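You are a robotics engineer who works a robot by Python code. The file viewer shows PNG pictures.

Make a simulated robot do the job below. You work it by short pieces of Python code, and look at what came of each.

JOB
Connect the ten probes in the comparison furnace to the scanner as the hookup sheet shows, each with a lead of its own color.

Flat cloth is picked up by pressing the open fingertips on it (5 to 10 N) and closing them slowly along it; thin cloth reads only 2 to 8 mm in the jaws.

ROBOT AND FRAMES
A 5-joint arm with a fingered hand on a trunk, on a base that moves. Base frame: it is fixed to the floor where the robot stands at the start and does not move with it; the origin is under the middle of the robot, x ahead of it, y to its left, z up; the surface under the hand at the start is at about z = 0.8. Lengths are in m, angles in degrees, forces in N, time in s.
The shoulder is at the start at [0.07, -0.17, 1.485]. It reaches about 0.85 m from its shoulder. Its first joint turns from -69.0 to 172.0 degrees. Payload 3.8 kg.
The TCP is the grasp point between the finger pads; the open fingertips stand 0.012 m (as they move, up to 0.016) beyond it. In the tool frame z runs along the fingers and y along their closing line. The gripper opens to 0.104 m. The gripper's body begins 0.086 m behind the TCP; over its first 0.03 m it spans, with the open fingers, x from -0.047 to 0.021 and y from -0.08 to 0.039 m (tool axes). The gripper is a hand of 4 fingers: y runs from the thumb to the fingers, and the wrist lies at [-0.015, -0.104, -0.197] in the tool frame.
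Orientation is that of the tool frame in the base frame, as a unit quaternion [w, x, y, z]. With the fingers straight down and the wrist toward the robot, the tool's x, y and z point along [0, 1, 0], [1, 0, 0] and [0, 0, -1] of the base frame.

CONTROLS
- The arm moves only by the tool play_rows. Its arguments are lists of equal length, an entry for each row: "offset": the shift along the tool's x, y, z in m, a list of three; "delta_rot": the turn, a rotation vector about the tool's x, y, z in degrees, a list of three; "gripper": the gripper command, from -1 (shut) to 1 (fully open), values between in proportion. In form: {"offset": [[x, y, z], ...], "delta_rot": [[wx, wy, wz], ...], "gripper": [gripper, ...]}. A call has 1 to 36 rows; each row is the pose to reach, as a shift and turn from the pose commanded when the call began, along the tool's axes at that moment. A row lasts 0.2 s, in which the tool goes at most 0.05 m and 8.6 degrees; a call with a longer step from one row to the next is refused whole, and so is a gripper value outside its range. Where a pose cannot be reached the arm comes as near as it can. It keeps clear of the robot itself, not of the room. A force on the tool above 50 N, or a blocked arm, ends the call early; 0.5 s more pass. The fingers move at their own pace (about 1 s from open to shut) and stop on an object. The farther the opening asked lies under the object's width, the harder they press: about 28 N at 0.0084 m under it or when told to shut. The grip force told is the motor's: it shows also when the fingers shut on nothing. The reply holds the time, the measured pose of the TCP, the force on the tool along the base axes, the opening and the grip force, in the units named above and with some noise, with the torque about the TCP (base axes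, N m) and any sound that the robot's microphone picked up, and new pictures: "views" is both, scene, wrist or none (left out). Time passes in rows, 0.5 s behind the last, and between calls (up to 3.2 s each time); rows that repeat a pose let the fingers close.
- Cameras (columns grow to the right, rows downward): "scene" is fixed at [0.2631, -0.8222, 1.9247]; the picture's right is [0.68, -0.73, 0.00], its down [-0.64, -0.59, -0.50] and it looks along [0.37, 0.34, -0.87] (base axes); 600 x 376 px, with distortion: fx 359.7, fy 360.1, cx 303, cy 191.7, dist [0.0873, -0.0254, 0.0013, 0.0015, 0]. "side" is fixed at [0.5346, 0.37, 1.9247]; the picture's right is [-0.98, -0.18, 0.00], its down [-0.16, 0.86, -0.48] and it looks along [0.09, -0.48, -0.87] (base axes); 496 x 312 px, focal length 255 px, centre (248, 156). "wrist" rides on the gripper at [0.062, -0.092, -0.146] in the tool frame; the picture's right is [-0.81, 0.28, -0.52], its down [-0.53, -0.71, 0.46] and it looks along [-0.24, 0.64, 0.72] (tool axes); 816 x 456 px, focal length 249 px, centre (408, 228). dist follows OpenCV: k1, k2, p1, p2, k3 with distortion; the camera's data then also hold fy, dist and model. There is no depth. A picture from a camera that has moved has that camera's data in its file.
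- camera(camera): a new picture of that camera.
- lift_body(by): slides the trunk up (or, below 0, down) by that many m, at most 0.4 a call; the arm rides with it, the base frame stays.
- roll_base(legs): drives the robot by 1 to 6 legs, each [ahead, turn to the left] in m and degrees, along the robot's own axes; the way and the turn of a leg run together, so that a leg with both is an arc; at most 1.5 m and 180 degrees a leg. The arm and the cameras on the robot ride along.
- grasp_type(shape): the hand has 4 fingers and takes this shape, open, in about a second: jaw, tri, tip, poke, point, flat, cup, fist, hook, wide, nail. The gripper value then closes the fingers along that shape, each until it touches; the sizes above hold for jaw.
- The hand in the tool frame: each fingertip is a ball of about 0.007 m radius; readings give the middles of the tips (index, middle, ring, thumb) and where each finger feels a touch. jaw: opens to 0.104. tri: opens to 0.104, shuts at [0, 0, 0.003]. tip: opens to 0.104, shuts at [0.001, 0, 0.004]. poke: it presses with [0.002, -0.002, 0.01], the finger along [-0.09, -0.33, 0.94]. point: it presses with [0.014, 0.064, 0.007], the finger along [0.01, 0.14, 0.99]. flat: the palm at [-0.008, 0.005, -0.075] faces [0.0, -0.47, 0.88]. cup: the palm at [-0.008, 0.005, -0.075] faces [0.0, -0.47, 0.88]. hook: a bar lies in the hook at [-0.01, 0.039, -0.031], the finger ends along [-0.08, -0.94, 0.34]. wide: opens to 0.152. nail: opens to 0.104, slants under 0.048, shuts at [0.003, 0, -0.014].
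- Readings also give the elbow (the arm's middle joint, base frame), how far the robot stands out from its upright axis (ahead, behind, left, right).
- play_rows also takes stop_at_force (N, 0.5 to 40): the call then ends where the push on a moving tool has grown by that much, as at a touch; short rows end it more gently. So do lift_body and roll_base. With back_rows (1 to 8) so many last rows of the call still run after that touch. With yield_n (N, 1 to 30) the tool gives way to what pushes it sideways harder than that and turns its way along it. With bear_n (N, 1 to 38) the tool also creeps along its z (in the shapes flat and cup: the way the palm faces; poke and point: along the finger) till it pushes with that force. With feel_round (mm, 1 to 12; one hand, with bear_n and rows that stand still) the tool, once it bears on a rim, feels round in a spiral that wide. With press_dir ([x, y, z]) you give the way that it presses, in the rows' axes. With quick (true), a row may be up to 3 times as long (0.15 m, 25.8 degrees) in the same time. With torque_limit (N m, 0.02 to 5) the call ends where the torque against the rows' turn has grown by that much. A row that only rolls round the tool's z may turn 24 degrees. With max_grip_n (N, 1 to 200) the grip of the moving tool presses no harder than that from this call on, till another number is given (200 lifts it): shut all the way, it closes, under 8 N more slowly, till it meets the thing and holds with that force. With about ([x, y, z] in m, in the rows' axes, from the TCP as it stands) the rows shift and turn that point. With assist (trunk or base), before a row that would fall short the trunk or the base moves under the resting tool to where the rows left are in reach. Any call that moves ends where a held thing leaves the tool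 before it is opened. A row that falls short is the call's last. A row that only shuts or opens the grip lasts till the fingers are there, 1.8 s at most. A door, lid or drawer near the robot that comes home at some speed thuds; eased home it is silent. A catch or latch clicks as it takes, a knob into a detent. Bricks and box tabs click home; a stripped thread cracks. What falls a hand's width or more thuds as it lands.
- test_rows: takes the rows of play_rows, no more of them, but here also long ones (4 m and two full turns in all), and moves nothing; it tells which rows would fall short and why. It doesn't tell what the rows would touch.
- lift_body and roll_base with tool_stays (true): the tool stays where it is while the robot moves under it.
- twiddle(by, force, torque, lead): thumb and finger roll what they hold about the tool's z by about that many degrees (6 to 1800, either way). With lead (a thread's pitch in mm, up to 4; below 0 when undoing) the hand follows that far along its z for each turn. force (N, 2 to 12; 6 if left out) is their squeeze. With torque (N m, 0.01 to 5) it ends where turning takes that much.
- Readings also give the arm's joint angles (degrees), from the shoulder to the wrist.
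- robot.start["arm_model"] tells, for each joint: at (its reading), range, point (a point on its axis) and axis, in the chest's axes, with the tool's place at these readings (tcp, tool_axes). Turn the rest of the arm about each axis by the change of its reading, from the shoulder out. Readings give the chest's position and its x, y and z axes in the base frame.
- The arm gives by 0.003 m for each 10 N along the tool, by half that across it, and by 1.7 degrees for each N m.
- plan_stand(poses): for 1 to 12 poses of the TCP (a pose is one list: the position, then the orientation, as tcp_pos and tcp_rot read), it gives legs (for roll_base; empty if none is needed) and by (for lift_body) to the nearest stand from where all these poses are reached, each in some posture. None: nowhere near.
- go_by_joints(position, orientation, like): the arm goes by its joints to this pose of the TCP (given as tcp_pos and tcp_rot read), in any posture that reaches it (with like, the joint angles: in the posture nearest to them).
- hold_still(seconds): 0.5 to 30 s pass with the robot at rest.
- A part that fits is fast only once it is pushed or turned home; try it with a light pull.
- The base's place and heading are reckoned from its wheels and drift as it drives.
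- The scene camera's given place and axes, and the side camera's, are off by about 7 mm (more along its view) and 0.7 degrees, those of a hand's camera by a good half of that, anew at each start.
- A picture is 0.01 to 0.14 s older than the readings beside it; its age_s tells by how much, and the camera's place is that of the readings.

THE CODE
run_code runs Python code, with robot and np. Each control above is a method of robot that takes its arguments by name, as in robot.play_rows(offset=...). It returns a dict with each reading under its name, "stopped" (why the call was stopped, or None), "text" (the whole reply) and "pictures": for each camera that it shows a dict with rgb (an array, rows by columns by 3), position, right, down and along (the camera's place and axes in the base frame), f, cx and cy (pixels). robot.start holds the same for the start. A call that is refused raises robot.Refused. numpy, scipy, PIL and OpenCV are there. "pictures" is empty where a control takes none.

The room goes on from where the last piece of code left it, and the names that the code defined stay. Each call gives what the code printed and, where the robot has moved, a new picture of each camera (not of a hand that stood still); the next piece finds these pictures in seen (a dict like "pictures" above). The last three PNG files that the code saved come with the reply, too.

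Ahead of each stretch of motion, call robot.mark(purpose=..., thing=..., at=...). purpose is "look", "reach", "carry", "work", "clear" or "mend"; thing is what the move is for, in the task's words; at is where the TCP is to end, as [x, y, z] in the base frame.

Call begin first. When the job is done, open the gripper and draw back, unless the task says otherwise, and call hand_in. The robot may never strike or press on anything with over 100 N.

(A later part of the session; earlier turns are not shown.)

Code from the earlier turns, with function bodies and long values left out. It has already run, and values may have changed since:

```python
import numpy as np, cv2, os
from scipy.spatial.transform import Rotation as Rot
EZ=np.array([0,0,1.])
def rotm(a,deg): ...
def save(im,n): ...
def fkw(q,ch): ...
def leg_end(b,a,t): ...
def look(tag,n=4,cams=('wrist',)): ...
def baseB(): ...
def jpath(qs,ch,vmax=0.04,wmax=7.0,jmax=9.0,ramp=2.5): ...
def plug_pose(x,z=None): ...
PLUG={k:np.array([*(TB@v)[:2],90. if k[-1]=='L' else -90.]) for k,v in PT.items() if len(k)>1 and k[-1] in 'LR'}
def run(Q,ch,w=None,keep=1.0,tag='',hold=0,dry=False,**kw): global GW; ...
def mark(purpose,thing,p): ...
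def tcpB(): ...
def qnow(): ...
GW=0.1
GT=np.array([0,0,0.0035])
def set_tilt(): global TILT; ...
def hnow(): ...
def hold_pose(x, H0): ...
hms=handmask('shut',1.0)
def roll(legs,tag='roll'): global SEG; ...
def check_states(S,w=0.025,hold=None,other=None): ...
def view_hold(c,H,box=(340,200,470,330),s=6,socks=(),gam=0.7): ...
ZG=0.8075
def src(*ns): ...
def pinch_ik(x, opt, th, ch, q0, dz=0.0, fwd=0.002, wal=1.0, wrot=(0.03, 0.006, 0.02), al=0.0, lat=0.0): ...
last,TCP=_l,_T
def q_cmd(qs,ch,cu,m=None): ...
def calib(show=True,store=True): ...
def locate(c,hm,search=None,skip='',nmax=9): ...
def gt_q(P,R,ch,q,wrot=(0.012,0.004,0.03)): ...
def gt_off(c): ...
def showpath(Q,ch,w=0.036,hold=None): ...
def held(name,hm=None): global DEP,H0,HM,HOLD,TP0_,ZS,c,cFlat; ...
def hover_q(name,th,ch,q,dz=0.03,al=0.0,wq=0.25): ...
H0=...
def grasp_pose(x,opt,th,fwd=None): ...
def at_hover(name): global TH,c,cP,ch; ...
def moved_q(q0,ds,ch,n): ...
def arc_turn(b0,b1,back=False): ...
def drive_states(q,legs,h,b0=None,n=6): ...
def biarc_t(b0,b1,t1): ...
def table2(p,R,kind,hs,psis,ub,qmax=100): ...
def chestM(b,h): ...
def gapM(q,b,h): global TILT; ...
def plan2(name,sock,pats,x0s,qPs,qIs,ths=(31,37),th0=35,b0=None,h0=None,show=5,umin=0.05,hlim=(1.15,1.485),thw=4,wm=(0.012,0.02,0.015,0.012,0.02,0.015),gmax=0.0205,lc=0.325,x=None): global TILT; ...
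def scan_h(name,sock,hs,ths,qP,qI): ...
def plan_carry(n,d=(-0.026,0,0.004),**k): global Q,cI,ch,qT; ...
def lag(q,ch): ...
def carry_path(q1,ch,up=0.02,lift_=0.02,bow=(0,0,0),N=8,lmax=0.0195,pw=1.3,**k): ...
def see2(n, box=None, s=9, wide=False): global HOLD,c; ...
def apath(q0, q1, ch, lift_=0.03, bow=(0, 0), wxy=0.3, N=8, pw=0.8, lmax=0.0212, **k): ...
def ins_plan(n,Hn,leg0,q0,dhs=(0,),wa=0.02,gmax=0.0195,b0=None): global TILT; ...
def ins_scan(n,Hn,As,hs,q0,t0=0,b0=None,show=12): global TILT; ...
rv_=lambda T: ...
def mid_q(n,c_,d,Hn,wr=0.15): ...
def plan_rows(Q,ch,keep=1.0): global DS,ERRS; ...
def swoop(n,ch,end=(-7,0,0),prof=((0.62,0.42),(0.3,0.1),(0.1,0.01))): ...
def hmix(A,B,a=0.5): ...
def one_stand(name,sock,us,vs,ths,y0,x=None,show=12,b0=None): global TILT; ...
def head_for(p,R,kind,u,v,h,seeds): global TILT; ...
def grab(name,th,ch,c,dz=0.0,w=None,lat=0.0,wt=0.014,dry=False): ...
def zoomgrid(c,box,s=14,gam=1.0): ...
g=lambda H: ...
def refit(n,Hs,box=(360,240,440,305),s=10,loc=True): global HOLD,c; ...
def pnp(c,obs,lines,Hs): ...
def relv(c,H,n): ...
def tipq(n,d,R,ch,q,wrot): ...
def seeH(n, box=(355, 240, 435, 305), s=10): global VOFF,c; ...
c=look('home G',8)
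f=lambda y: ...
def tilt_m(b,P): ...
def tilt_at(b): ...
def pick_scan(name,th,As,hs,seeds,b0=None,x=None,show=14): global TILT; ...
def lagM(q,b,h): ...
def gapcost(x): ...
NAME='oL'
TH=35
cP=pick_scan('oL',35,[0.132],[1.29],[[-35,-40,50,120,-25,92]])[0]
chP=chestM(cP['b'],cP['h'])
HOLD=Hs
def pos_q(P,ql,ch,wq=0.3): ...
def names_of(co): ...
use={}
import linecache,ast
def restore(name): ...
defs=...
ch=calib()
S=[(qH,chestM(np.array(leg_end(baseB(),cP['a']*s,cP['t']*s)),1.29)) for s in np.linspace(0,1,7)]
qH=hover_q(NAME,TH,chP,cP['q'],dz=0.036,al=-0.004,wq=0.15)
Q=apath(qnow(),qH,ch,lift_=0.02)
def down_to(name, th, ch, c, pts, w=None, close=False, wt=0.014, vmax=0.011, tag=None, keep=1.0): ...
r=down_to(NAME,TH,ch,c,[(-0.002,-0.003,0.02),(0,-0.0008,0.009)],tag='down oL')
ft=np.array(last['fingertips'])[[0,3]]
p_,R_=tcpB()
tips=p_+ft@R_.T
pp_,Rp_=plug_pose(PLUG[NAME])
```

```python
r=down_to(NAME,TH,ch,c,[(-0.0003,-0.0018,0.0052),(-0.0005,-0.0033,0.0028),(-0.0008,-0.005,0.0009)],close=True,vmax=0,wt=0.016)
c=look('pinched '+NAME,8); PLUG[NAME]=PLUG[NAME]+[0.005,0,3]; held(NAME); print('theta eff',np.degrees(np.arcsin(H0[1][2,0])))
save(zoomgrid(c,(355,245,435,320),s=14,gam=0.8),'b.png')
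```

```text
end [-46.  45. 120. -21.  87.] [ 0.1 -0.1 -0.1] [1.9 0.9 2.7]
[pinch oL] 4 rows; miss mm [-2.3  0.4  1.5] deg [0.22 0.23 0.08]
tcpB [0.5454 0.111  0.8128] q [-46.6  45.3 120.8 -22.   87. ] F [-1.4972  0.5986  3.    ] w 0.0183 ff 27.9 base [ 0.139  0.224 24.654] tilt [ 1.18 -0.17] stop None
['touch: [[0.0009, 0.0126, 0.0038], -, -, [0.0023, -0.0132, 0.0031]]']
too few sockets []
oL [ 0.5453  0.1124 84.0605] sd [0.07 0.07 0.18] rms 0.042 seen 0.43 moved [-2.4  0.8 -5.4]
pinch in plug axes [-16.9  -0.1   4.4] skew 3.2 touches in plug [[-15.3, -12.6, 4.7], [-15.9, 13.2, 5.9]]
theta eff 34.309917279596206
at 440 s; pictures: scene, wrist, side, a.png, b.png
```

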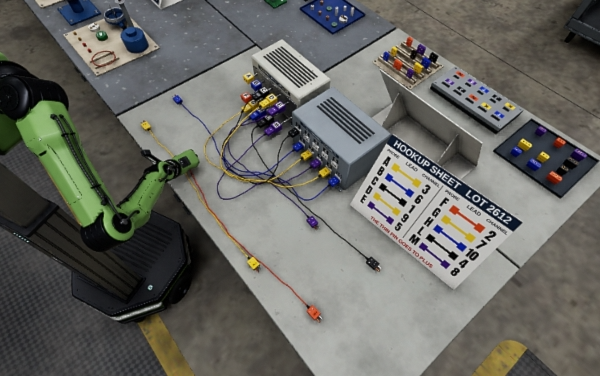

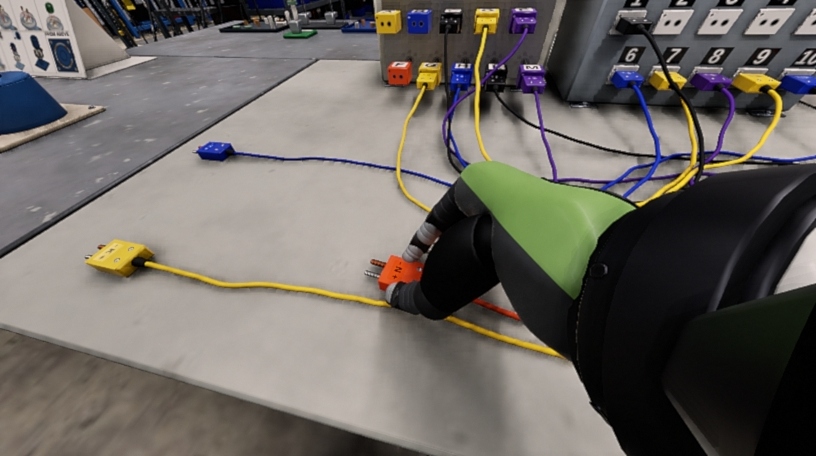

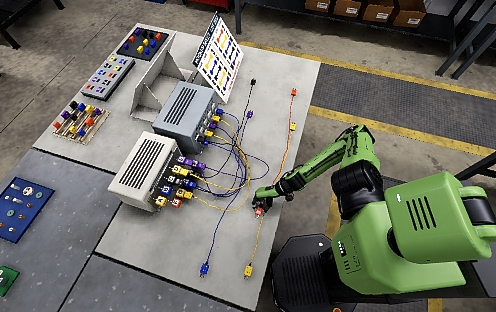

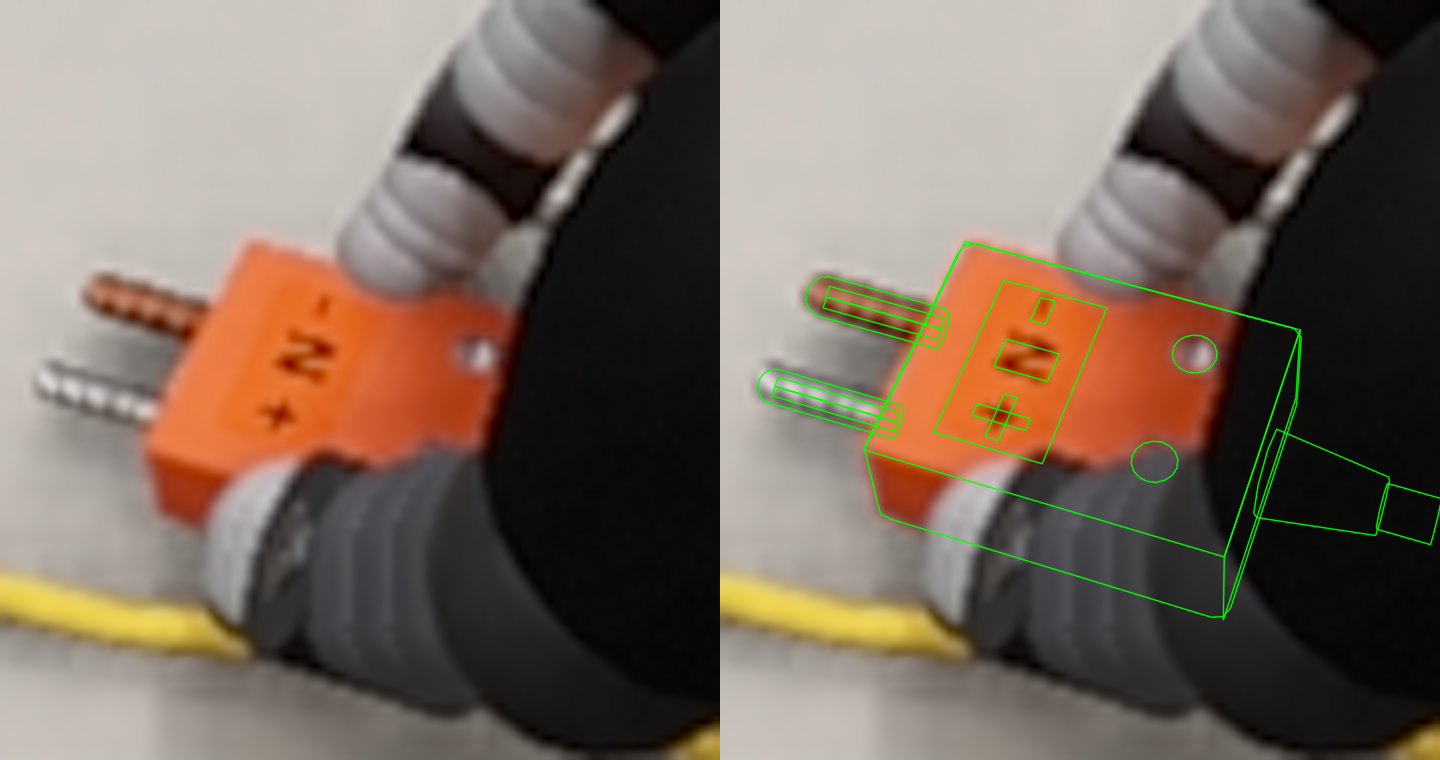

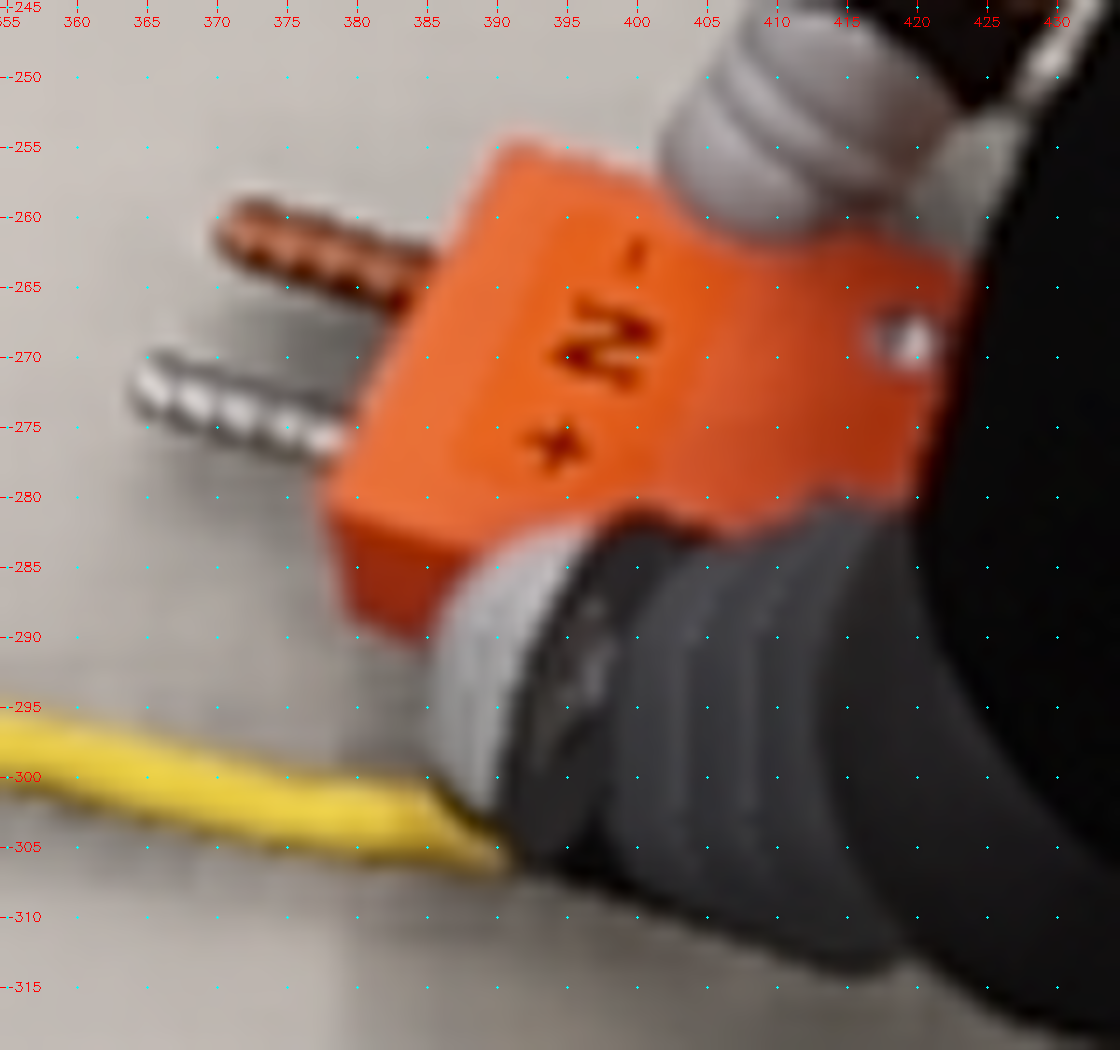

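```python
x=PLUG[NAME].copy(); q=qnow(); Q=[]
for al,lat,z in((0.001,-0.004,0.0018),(0.001,-0.0075,0.0018),(0.001,-0.0075,0.0015),(0.0005,-0.0072,0.0004),(0,-0.007,-0.0001)):
    q,e,rv=pinch_ik(x,'L',TH,ch,q,z,al=al,lat=lat,wrot=(0.03,0.016,0.02)); Q.append(q)
print(q.round(),rv.round(1))
mark('mend','orange lead for probe F',fkw(q,ch)[2])
r=run(Q+[q,q],ch,w=[0,0,0.029,0.029,0.029,0.029,0],tag='pinch oL b')
c=look('pinched '+NAME,8); PLUG[NAME]=x+[0.006,0,2]; held(NAME); print('theta eff',np.degrees(np.arcsin(H0[1][2,0])))
save(zoomgrid(c,(355,245,435,320),s=14,gam=0.8),'b.png')
```

```text
[-45.  45. 118. -19.  86.] [0.3 0.1 0.5]
[pinch oL b] 7 rows; miss mm [-0.4  1.9  3.6] deg [ 0.09  0.07 -0.04]
tcpB [0.5542 0.1134 0.8139] q [-45.4  44.7 119.3 -19.6  85.6] F [-2.508  -1.5621  5.6   ] w 0.0147 ff 27.8 base [ 0.139  0.224 24.654] tilt [ 1.16 -0.17] stop None
['mean force: [-1.39, -0.99, 6.62]', 'touch: [[0.0007, 0.0108, 0.0046], -, -, [0.0018, -0.0148, 0.0035]]']
too few sockets []
oL [ 0.5531  0.1161 83.4992] sd [0.07 0.07 0.17] rms 0.044 seen 0.42 moved [-0.6  4.5 -7.9]
pinch in plug axes [-18.   -1.4   5.5] skew 4.4 touches in plug [[-16.0, -12.0, 5.4], [-17.7, 13.5, 6.0]]
theta eff 35.12257202629784
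at 443 s; pictures: scene, wrist, side, a.png, b.png
```

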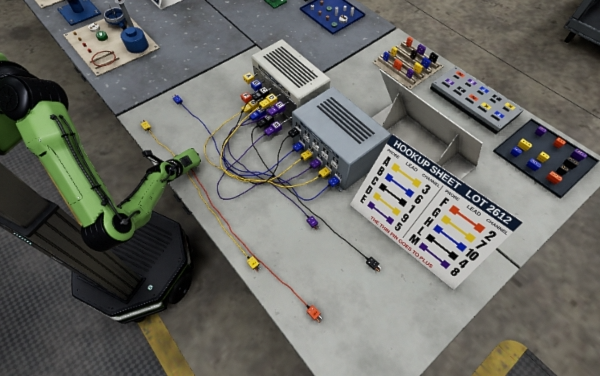

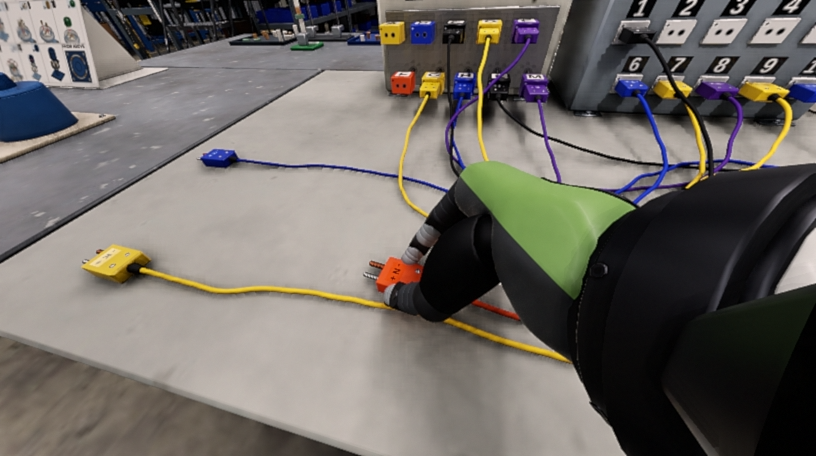

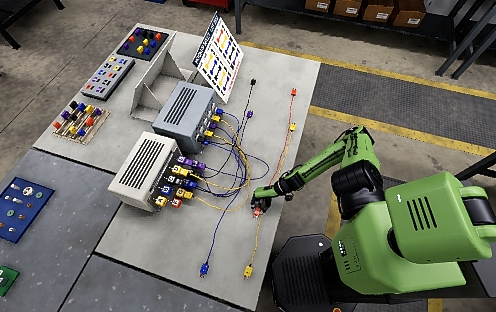

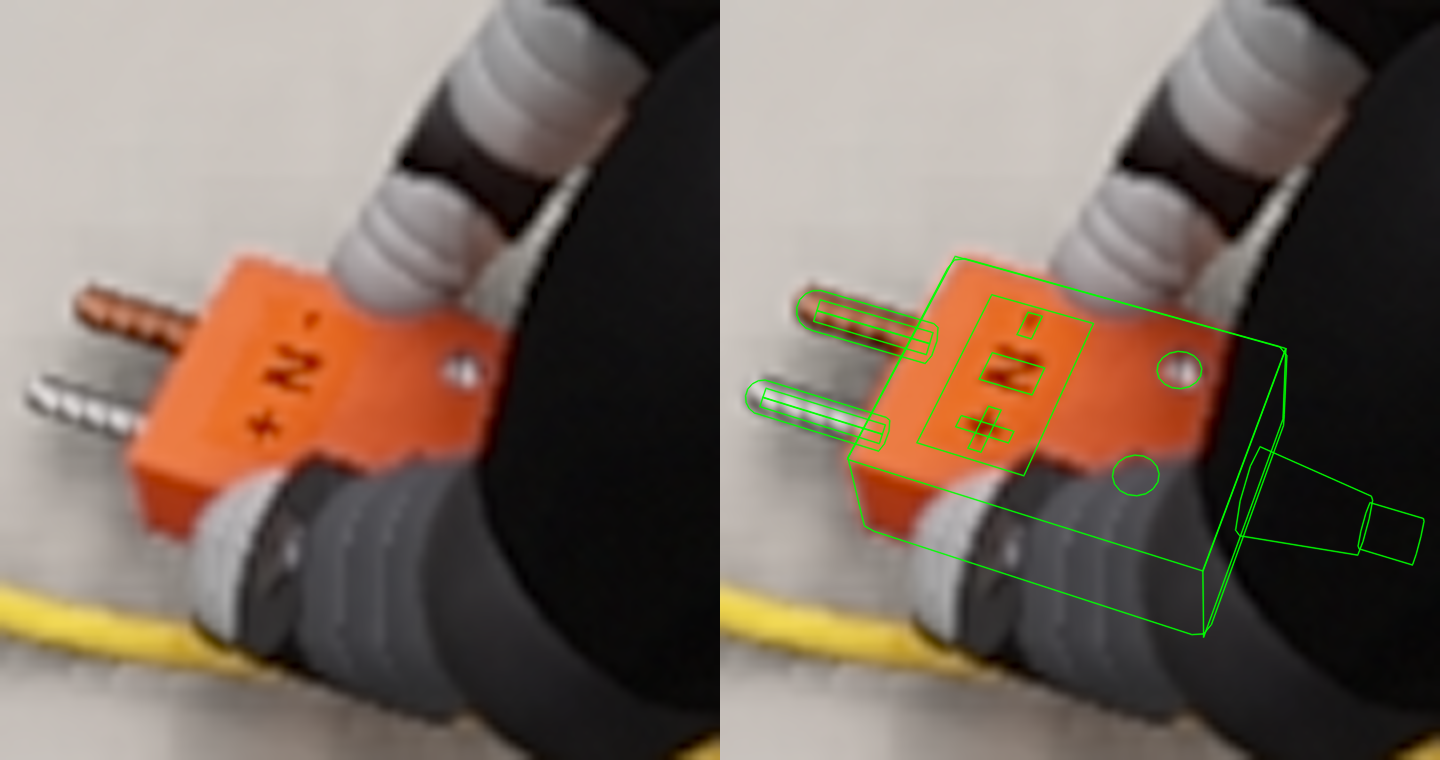

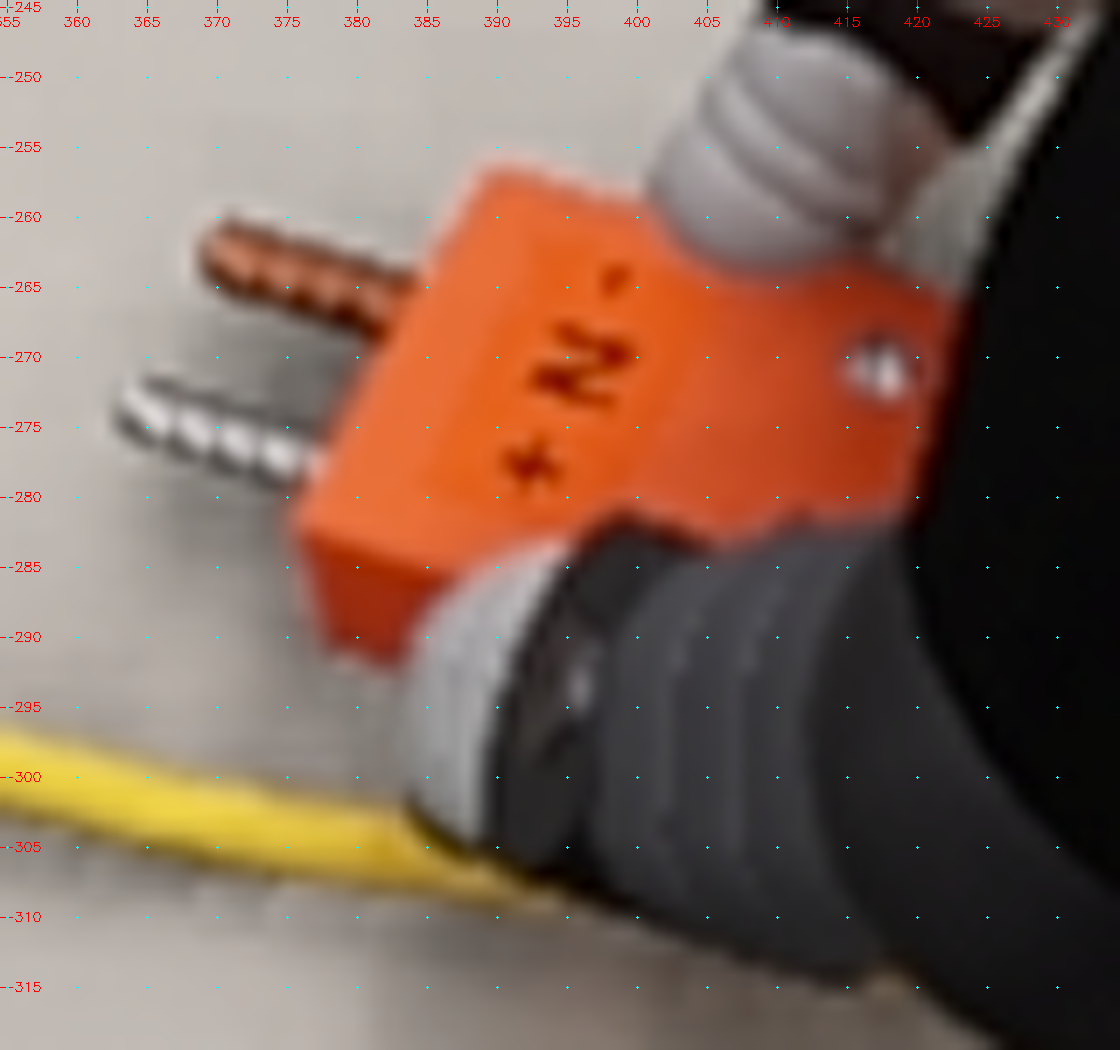

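```python
p0,R0=tcpB(); G0=p0+R0@GT; q=qnow(); Q=[]
ch=calib()
for d in((0,0,0.001),(0.002,0,0.005),(0.010,0,0.0075),(0.019,0,0.007),(0.025,0,0.004),(0.026,0,0.0025)):
    q,rv=gt_q(G0+np.array(d),R0,ch,q,wrot=(0.02,0.006,0.03)); Q.append(q)
print(rv.round(1))
# the 6 N load has pressed the hand up by about 3 mm, so the offsets count from there
mark('mend','orange lead for probe F',fkw(q,ch)[2])
r=run(Q+[q],ch,w=[0]*6+[0.032],tag='set down oL')
PLUG[NAME]=np.array([0.579,0.116,83.5]); at_hover(NAME)
ft=np.array(last['fingertips'])[[0,3]]; p_,R_=tcpB(); tips=p_+ft@R_.T; pp_,Rp_=plug_pose(PLUG[NAME]); print('tips in plug',((tips-pp_)@Rp_*1000).round(1))
```

```text
calib dp [-1.4  0.  -3.4] dr [-0.  -0.1  0.1] err 11.5 bias [ 0.2 -2.6  1.  -0.9 -3. ]
[ 0.  -3.  -0.1]
[set down oL] 7 rows; miss mm [ 0.1 -1.5 -3.1] deg [ 0.02 -0.19  0.11]
tcpB [0.5801 0.1119 0.8132] q [-42.   44.4 116.6 -18.   84.4] F [-0.115  -0.6219  0.8   ] w 0.034 ff 0.0 base [ 0.139  0.224 24.654] tilt [ 1.2  -0.17] stop None
['touch: [-, -, -, [-0.0049, -0.0266, 0.0107]]']
too few sockets []
oL [ 0.5791  0.1137 84.922 ] sd [0.06 0.07 0.16] rms 0.042 seen 0.6 moved [ 0.1 -2.3  1.4]
calib dp [-1.1  2.  -0.9] dr [-0.1  0.1 -0. ] err 12.6 bias [ 0.3 -2.7  0.3 -0.1 -3.2]
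GT from plug [1.4 0.2 2.9]
theta 32 [-41.  41. 120. -28.  84.] [-0.  -0.  -0.2]
theta 35 [-41.  42. 118. -23.  86.] [0.  0.  0.2]
theta 38 [-42.  43. 116. -18.  89.] [0.1 0.  0.6]
tips in plug [[-16.  -25.1   7. ]
 [-18.2  23.2   3.7]]
at 446 s; pictures: scene, wrist, side, a.png
```

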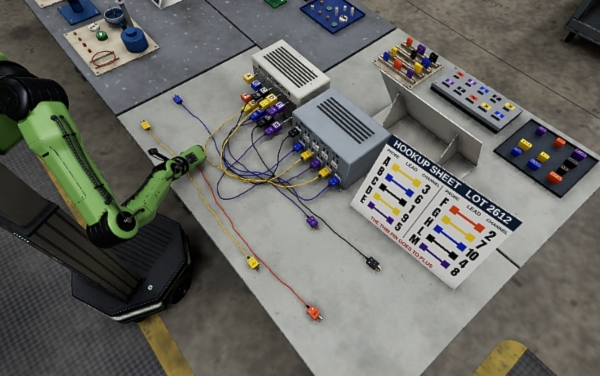

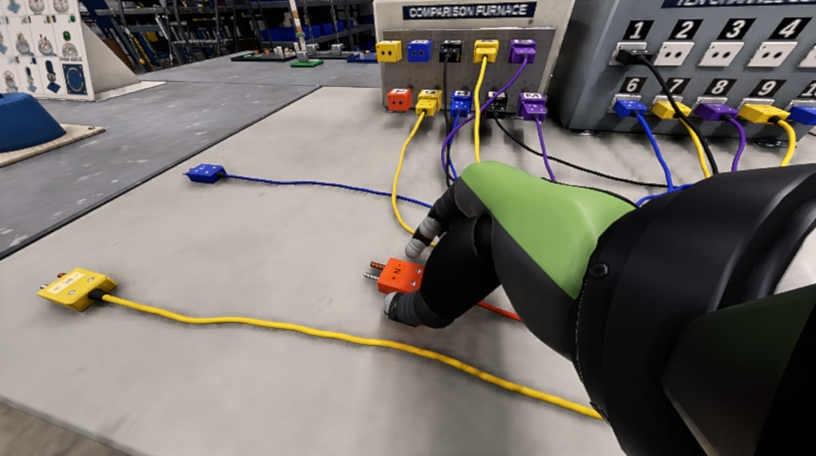

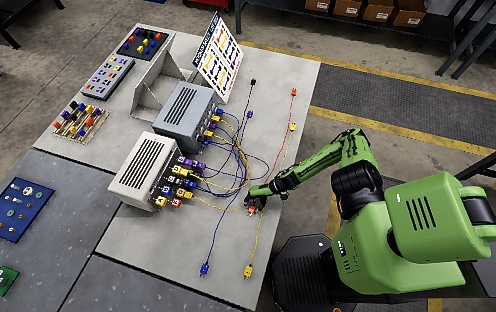

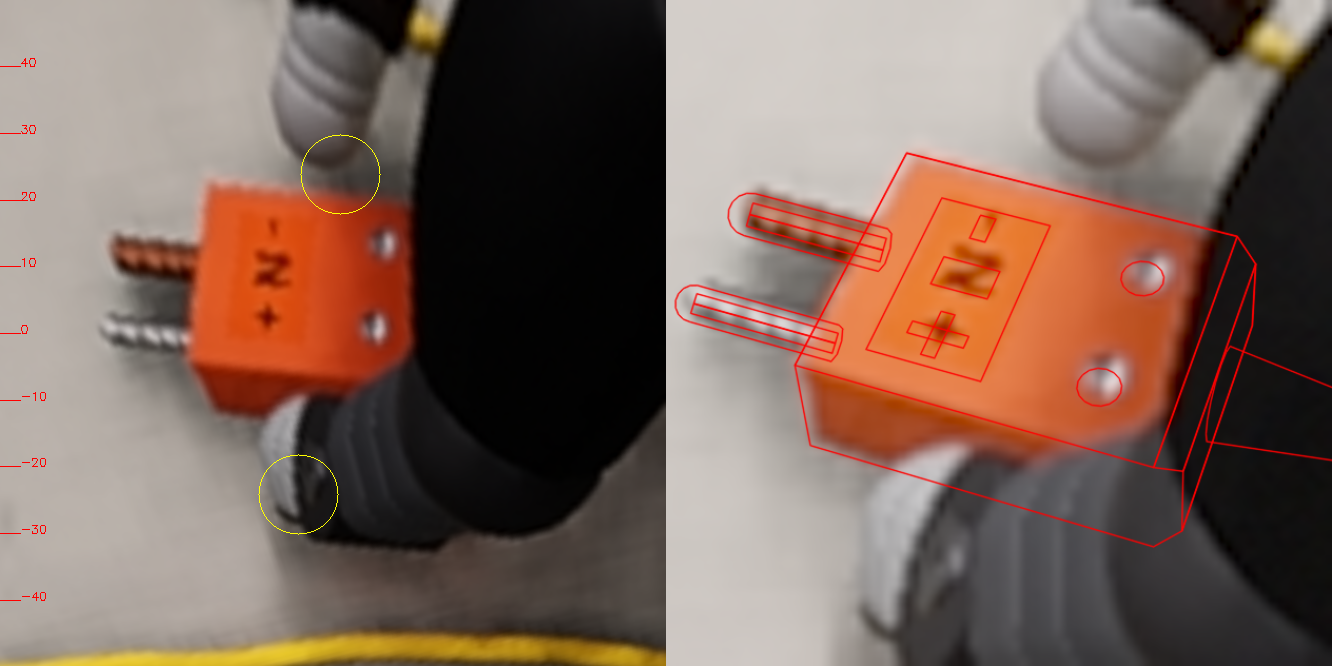

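```python
mark('reach','orange lead for probe F',[*PLUG[NAME][:2],ZG])
r=down_to(NAME,TH,ch,c,[(-0.0005,-0.0006,0.0028),(0,0,0.0016),(0,0,0.0007)],close=True,vmax=0,wt=0.016)
c=look('pinched '+NAME,8); held(NAME); print('theta eff',np.degrees(np.arcsin(H0[1][2,0])))
save(zoomgrid(c,(355,245,435,320),s=14,gam=0.8),'b.png')
```

```text
end [-41.  42. 118. -23.  87.] [ 0. -0. -0.] [0.1 0.  0.2]
[pinch oL] 4 rows; miss mm [ 1.  -0.1  0.3] deg [ 0.08 -0.01  0.16]
tcpB [0.5799 0.1136 0.8114] q [-41.4  42.3 118.3 -23.8  86.4] F [-0.0022 -0.7071  3.3   ] w 0.0191 ff 15.6 base [ 0.139  0.224 24.654] tilt [ 1.19 -0.17] stop None
['touch: [[0.0008, 0.0116, 0.0039], -, -, [0.0012, -0.0148, 0.0041]]']
too few sockets []
oL [ 0.5796  0.1137 85.0542] sd [0.07 0.07 0.18] rms 0.04 seen 0.43 moved [0.5 0.  0.1]
pinch in plug axes [-16.1  -0.5   2.8] skew -1.8 touches in plug [[-15.6, -12.1, 3.4], [-14.4, 14.3, 2.4]]
theta eff 34.96757270253698
at 448 s; pictures: scene, wrist, side, a.png, b.png
```

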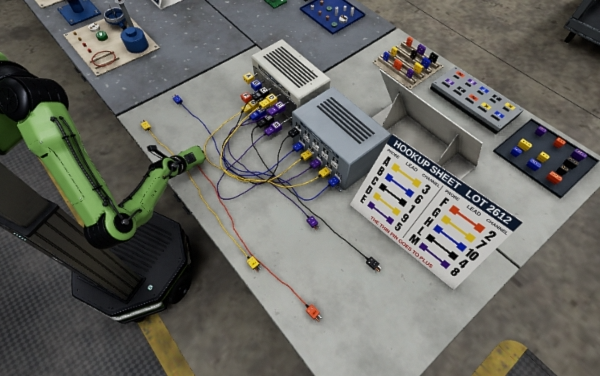

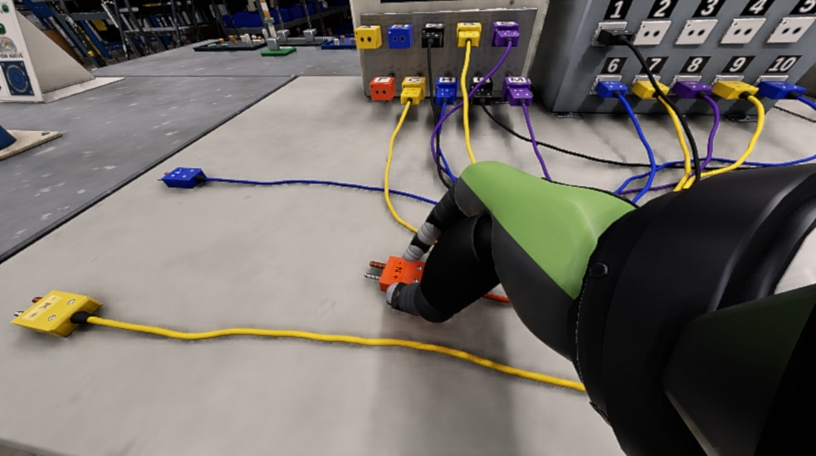

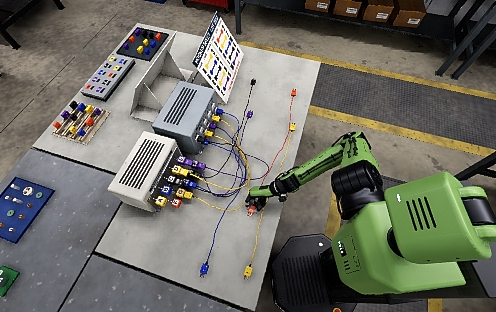

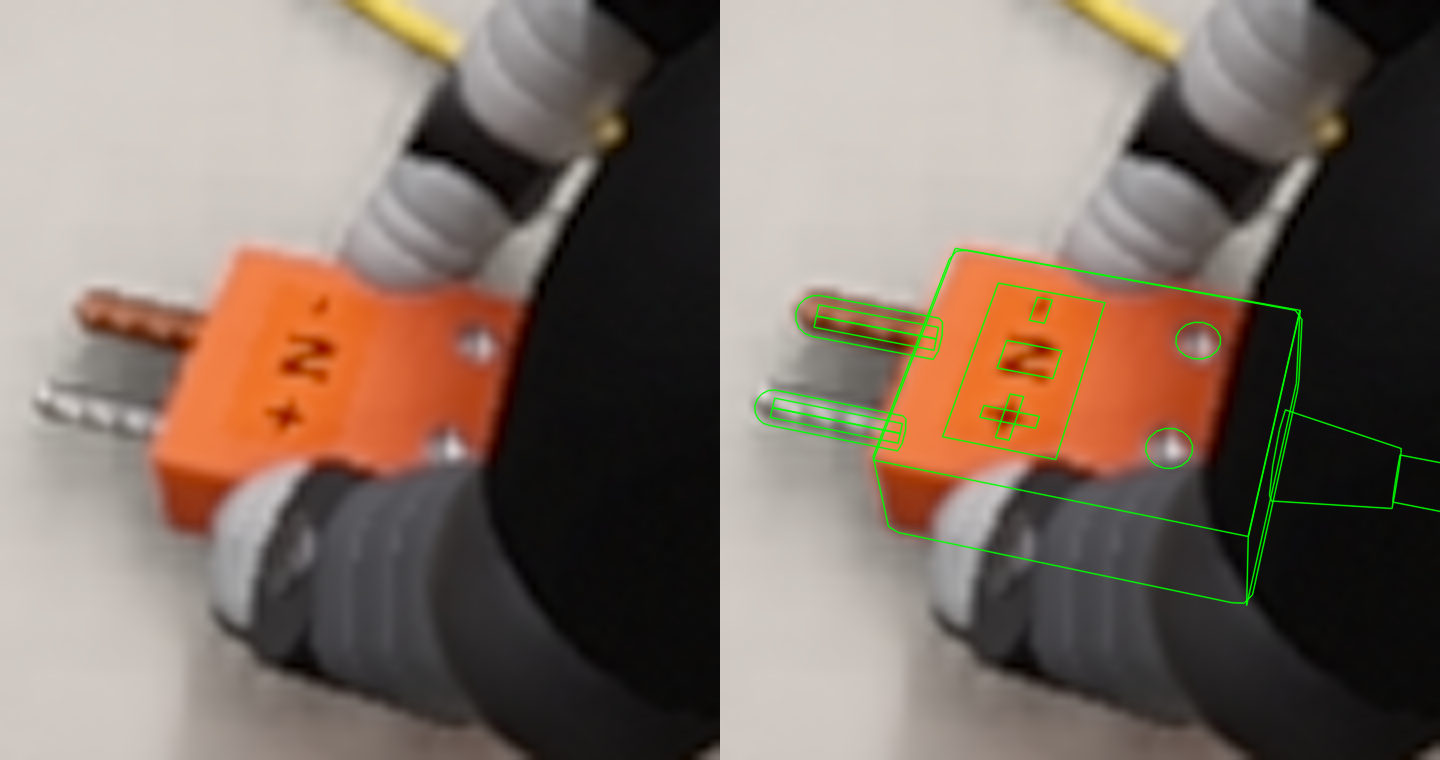

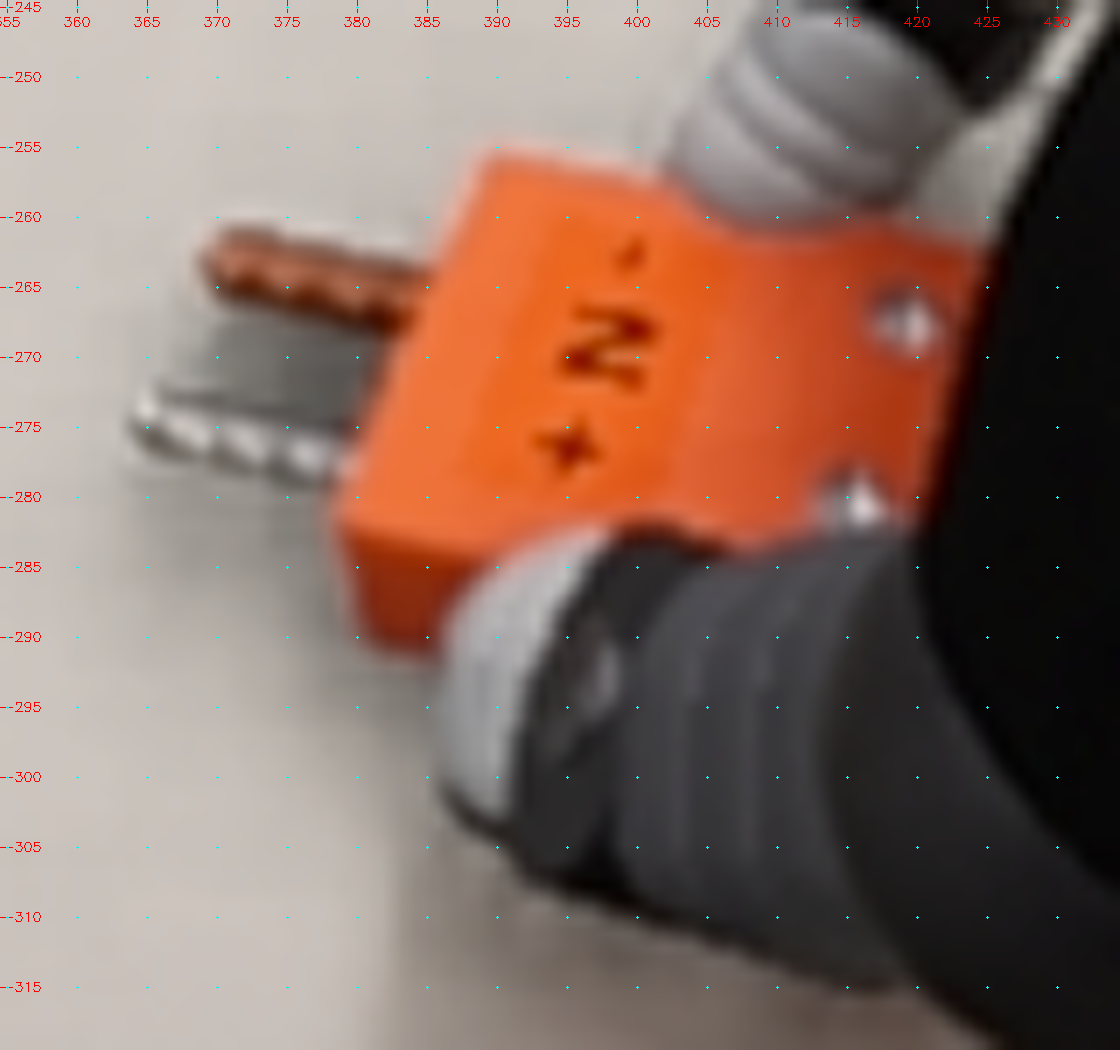

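```python
FORCE=['F','A','B','M','E']
try: locate(c,hms)
finally: FORCE=[]
set_tilt(); print(baseB())
Hn=hold_pose(np.r_[0,0,0,H0[1]@np.radians([0,-1.5,-1])],H0)
cI=ins_scan('F',Hn,[0.0,0.015,0.03,-0.015],[hnow()],[-6,49,91,-105,158],t0=37)[0]
cI=ins_scan('F',Hn,[0.0],[hnow()],[-6,49,91,-105,158],t0=37)[0]
ch=calib()
qT,rv=mid_q('F',cI,(-0.085,0.015,0.035),Hn,wr=0.15); print(qT.round(),rv.round(1),fkw(qT,ch)[2].round(3))
Q=carry_path(qT,ch,up=0.03,lift_=0.025,bow=(0.02,0,0),pw=1.15); showpath(Q,ch,0.021,HOLD); OFFM=0; run(Q,ch,keep=0.3,dry=True); OFFM=0.0018; print('lag',ERRS)
S=[(qT,chestM(np.array(leg_end(baseB(),cI['a']*s,cI['t']*s)),hnow())) for s in np.linspace(0,1,7)]; print(check_states(S,0.021,HOLD),[fkw(*s)[2].round(3).tolist() for s in S],[round(lagM(qT,np.array(leg_end(baseB(),cI['a']*s,cI['t']*s)),hnow())*1000) for s in np.linspace(0,1,7)])
```

```text
located: shift [-2.5 -8.3 -0.7] view [-0.  -0.   0.6 -0.  -1.7 -0. ] px {'F': 0.06, 'A': 0.04, 'B': 0.07, 'M': 0.18, 'E': 0.18}
[ 0.1392  0.2242 23.9953]
0.411 a -0.015 t 37.8 h 1.290 b [ 0.128  0.214 61.792] q [  -3.   48.   88. -107.  157.] k [-0.2 -1.2  0.7] ax [0.8 0.5 0.2] s 0.18 gap 21 qc 1.4 tot 4.1
0.397 a 0.000 t 36.8 h 1.290 b [ 0.139  0.224 60.83 ] q [  -4.   48.   91. -108.  157.] k [-0.1 -1.2  0.7] ax [0.8 0.6 0.2] s 0.18 gap 21 qc 1.8 tot 4.1
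0.383 a 0.015 t 35.9 h 1.290 b [ 0.15   0.234 59.913] q [  -6.   48.   93. -109.  158.] k [-0.1 -1.2  0.8] ax [0.8 0.6 0.2] s 0.18 gap 20 qc 2.3 tot 4.3
0.369 a 0.030 t 35.0 h 1.290 b [ 0.161  0.244 59.041] q [  -8.   48.   96. -110.  159.] k [-0.  -1.2  0.8] ax [0.8 0.6 0.2] s 0.18 gap 19 qc 2.8 tot 4.6
0.397 a 0.000 t 36.8 h 1.290 b [ 0.139  0.224 60.83 ] q [  -4.   48.   91. -108.  157.] k [-0.1 -1.2  0.7] ax [0.8 0.6 0.2] s 0.18 gap 21 qc 1.8 tot 4.1
calib dp [-1.7  0.7  0.3] dr [-0.1  0.1 -0.2] err 16.0 bias [ 0.5 -2.9  0.1  0.2 -3.4]
[ -32.   59.  124. -104.  161.] [-1.9 -0.7 28.7] [ 0.633 -0.127  0.897]
[[0.59, 0.1, 0.83], [0.6, 0.07, 0.84], [0.61, 0.04, 0.86], [0.62, 0.01, 0.87], [0.63, -0.02, 0.88], [0.63, -0.05, 0.89], [0.64, -0.08, 0.9], [0.63, -0.11, 0.9], [0.63, -0.13, 0.9]]
[[-42.0, 50.0, 122.0, -31.0, 89.0], [-40.0, 59.0, 130.0, -63.0, 105.0], [-36.0, 61.0, 132.0, -85.0, 125.0], [-34.0, 61.0, 128.0, -98.0, 147.0], [-32.0, 59.0, 124.0, -104.0, 161.0]]
18 rows gear 0.169 plug M bench 0.011 arm 0.19 max gap 0.02
dry ok 18 (np.float64(0.018202833555319993), np.float64(7.01254363851392))
lag [16, 16, 16, 17, 19, 20, 18, 14, 11, 9, 7, 5, 4, 3, 3, 3, 3, 3]
gear 0.046 plug G bench 0.071 arm 0.21 [[0.635, -0.133, 0.894], [0.67, -0.085, 0.892], [0.7, -0.033, 0.889], [0.726, 0.021, 0.887], [0.746, 0.078, 0.884], [0.758, 0.144, 0.884], [0.763, 0.21, 0.884]] [4, 3, 7, 12, 17, 17, 17]
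at 448 s; pictures: scene, wrist, side
```

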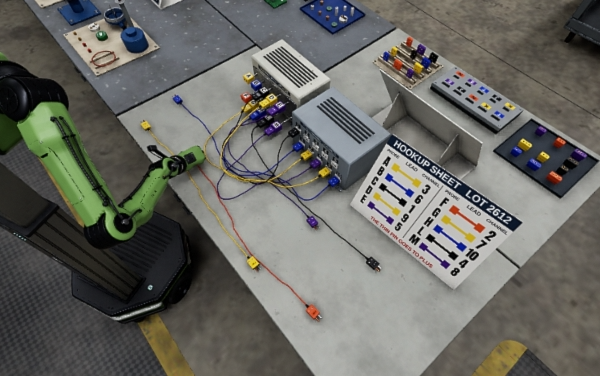

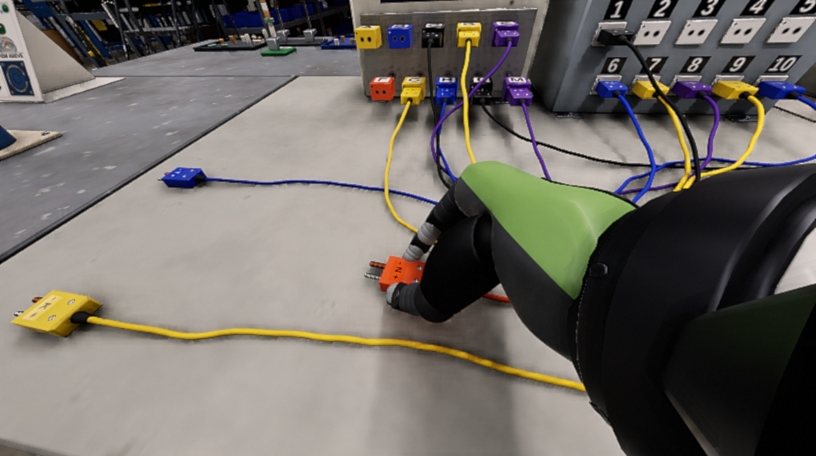

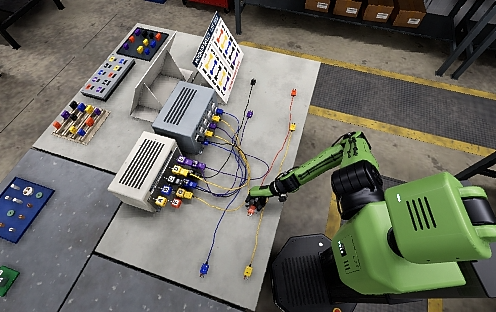

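```python
def lagV(q,b,h):
    cu=(np.array([b[0],b[1],h-0.002]),rotm(EZ,b[2])); ch_=chestM(b,h); qc=q_cmd(q,ch_,cu); return (fkw(qc,cu)[2]-fkw(q,ch_)[2])*1000
for a in(-0.06,-0.02,0.0,0.03):
    d=ins_scan('F',Hn,[a],[hnow()],[-6,49,91,-105,158],t0=37)[0]; v_=lagV(d['q'],d['b'],d['h']); print('   lag',v_.round(1),'loaded',np.linalg.norm(v_+[7,1.5,-1]).round(1))
print('D stand',lagV(np.array([0,48,101,-108,133.]),[0.214,0.257,41.3],1.302).round(1))
```

```text
0.453 a -0.060 t 41.0 h 1.290 b [ 0.097  0.183 64.971] q [   2.   49.   79. -104.  155.] k [ 0.3  1.2 -0.7] ax [-0.8 -0.5 -0.2] s 0.17 gap 22 qc 0.7 tot 4.3
   lag [-5.3 18.8 10.8] loaded 22.6
0.416 a -0.020 t 38.1 h 1.290 b [ 0.125  0.211 62.123] q [  -2.   48.   87. -107.  156.] k [-0.2 -1.2  0.7] ax [0.8 0.5 0.2] s 0.18 gap 21 qc 1.3 tot 4.1
   lag [-4.2 20.   6.6] loaded 22.4
0.397 a 0.000 t 36.8 h 1.290 b [ 0.139  0.224 60.83 ] q [  -4.   48.   91. -108.  157.] k [-0.1 -1.2  0.7] ax [0.8 0.6 0.2] s 0.18 gap 21 qc 1.8 tot 4.1
   lag [-4.2 19.8  4.5] loaded 21.7
0.369 a 0.030 t 35.0 h 1.290 b [ 0.161  0.244 59.041] q [  -8.   48.   96. -110.  159.] k [-0.  -1.2  0.8] ax [0.8 0.6 0.2] s 0.18 gap 19 qc 2.8 tot 4.6
   lag [-4.5 18.9  1.6] loaded 20.5
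D stand [ 0.6 13.8 -3.2]
at 448 s; pictures: none, as the robot has not moved
```

```python
cI=ins_scan('F',Hn,[-0.01],[hnow()],[-6,49,91,-105,158],t0=37)[0]
qT,rv=mid_q('F',cI,(-0.08,0.015,0.035),Hn,wr=0.15); print(qT.round(),rv.round(1),fkw(qT,ch)[2].round(3))
Q=carry_path(qT,ch,up=0.03,lift_=0.03,bow=(0.02,0,0),pw=1.15)
mark('carry','orange lead to probe F',fkw(qT,chestM(cI['b'],cI['h']))[2])
OFFM=0; r=run(Q,ch,keep=0.3,tag='carry F'); OFFM=0.0018
if r is not None and not r['stopped']:
    c=look('carried',4); save(view_hold(c,H0,box=(360,225,450,320),s=8),'a.png')
```

```text
0.406 a -0.010 t 37.5 h 1.290 b [ 0.132  0.218 61.466] q [  -3.   48.   89. -107.  157.] k [-0.1 -1.2  0.7] ax [0.8 0.5 0.2] s 0.18 gap 21 qc 1.5 tot 4.1
[ -30.   59.  121. -104.  161.] [-1.8 -1.6 27.4] [ 0.643 -0.134  0.898]
[carry F] 19 rows; miss mm [-1.9  0.8  0.5] deg [0.03 0.14 0.04]
tcpB [ 0.6409 -0.1334  0.8982] q [ -30.4   58.6  121.9 -104.9  161.1] F [ 0.4476 -0.346  -0.8   ] w 0.0201 ff 12.8 base [ 0.139  0.224 23.995] tilt [ 1.2  -0.19] stop None
['touch: [[0.001, 0.0121, 0.0043], -, -, [0.0014, -0.0129, 0.0033]]']
at 453 s; pictures: scene, wrist, side, a.png
```

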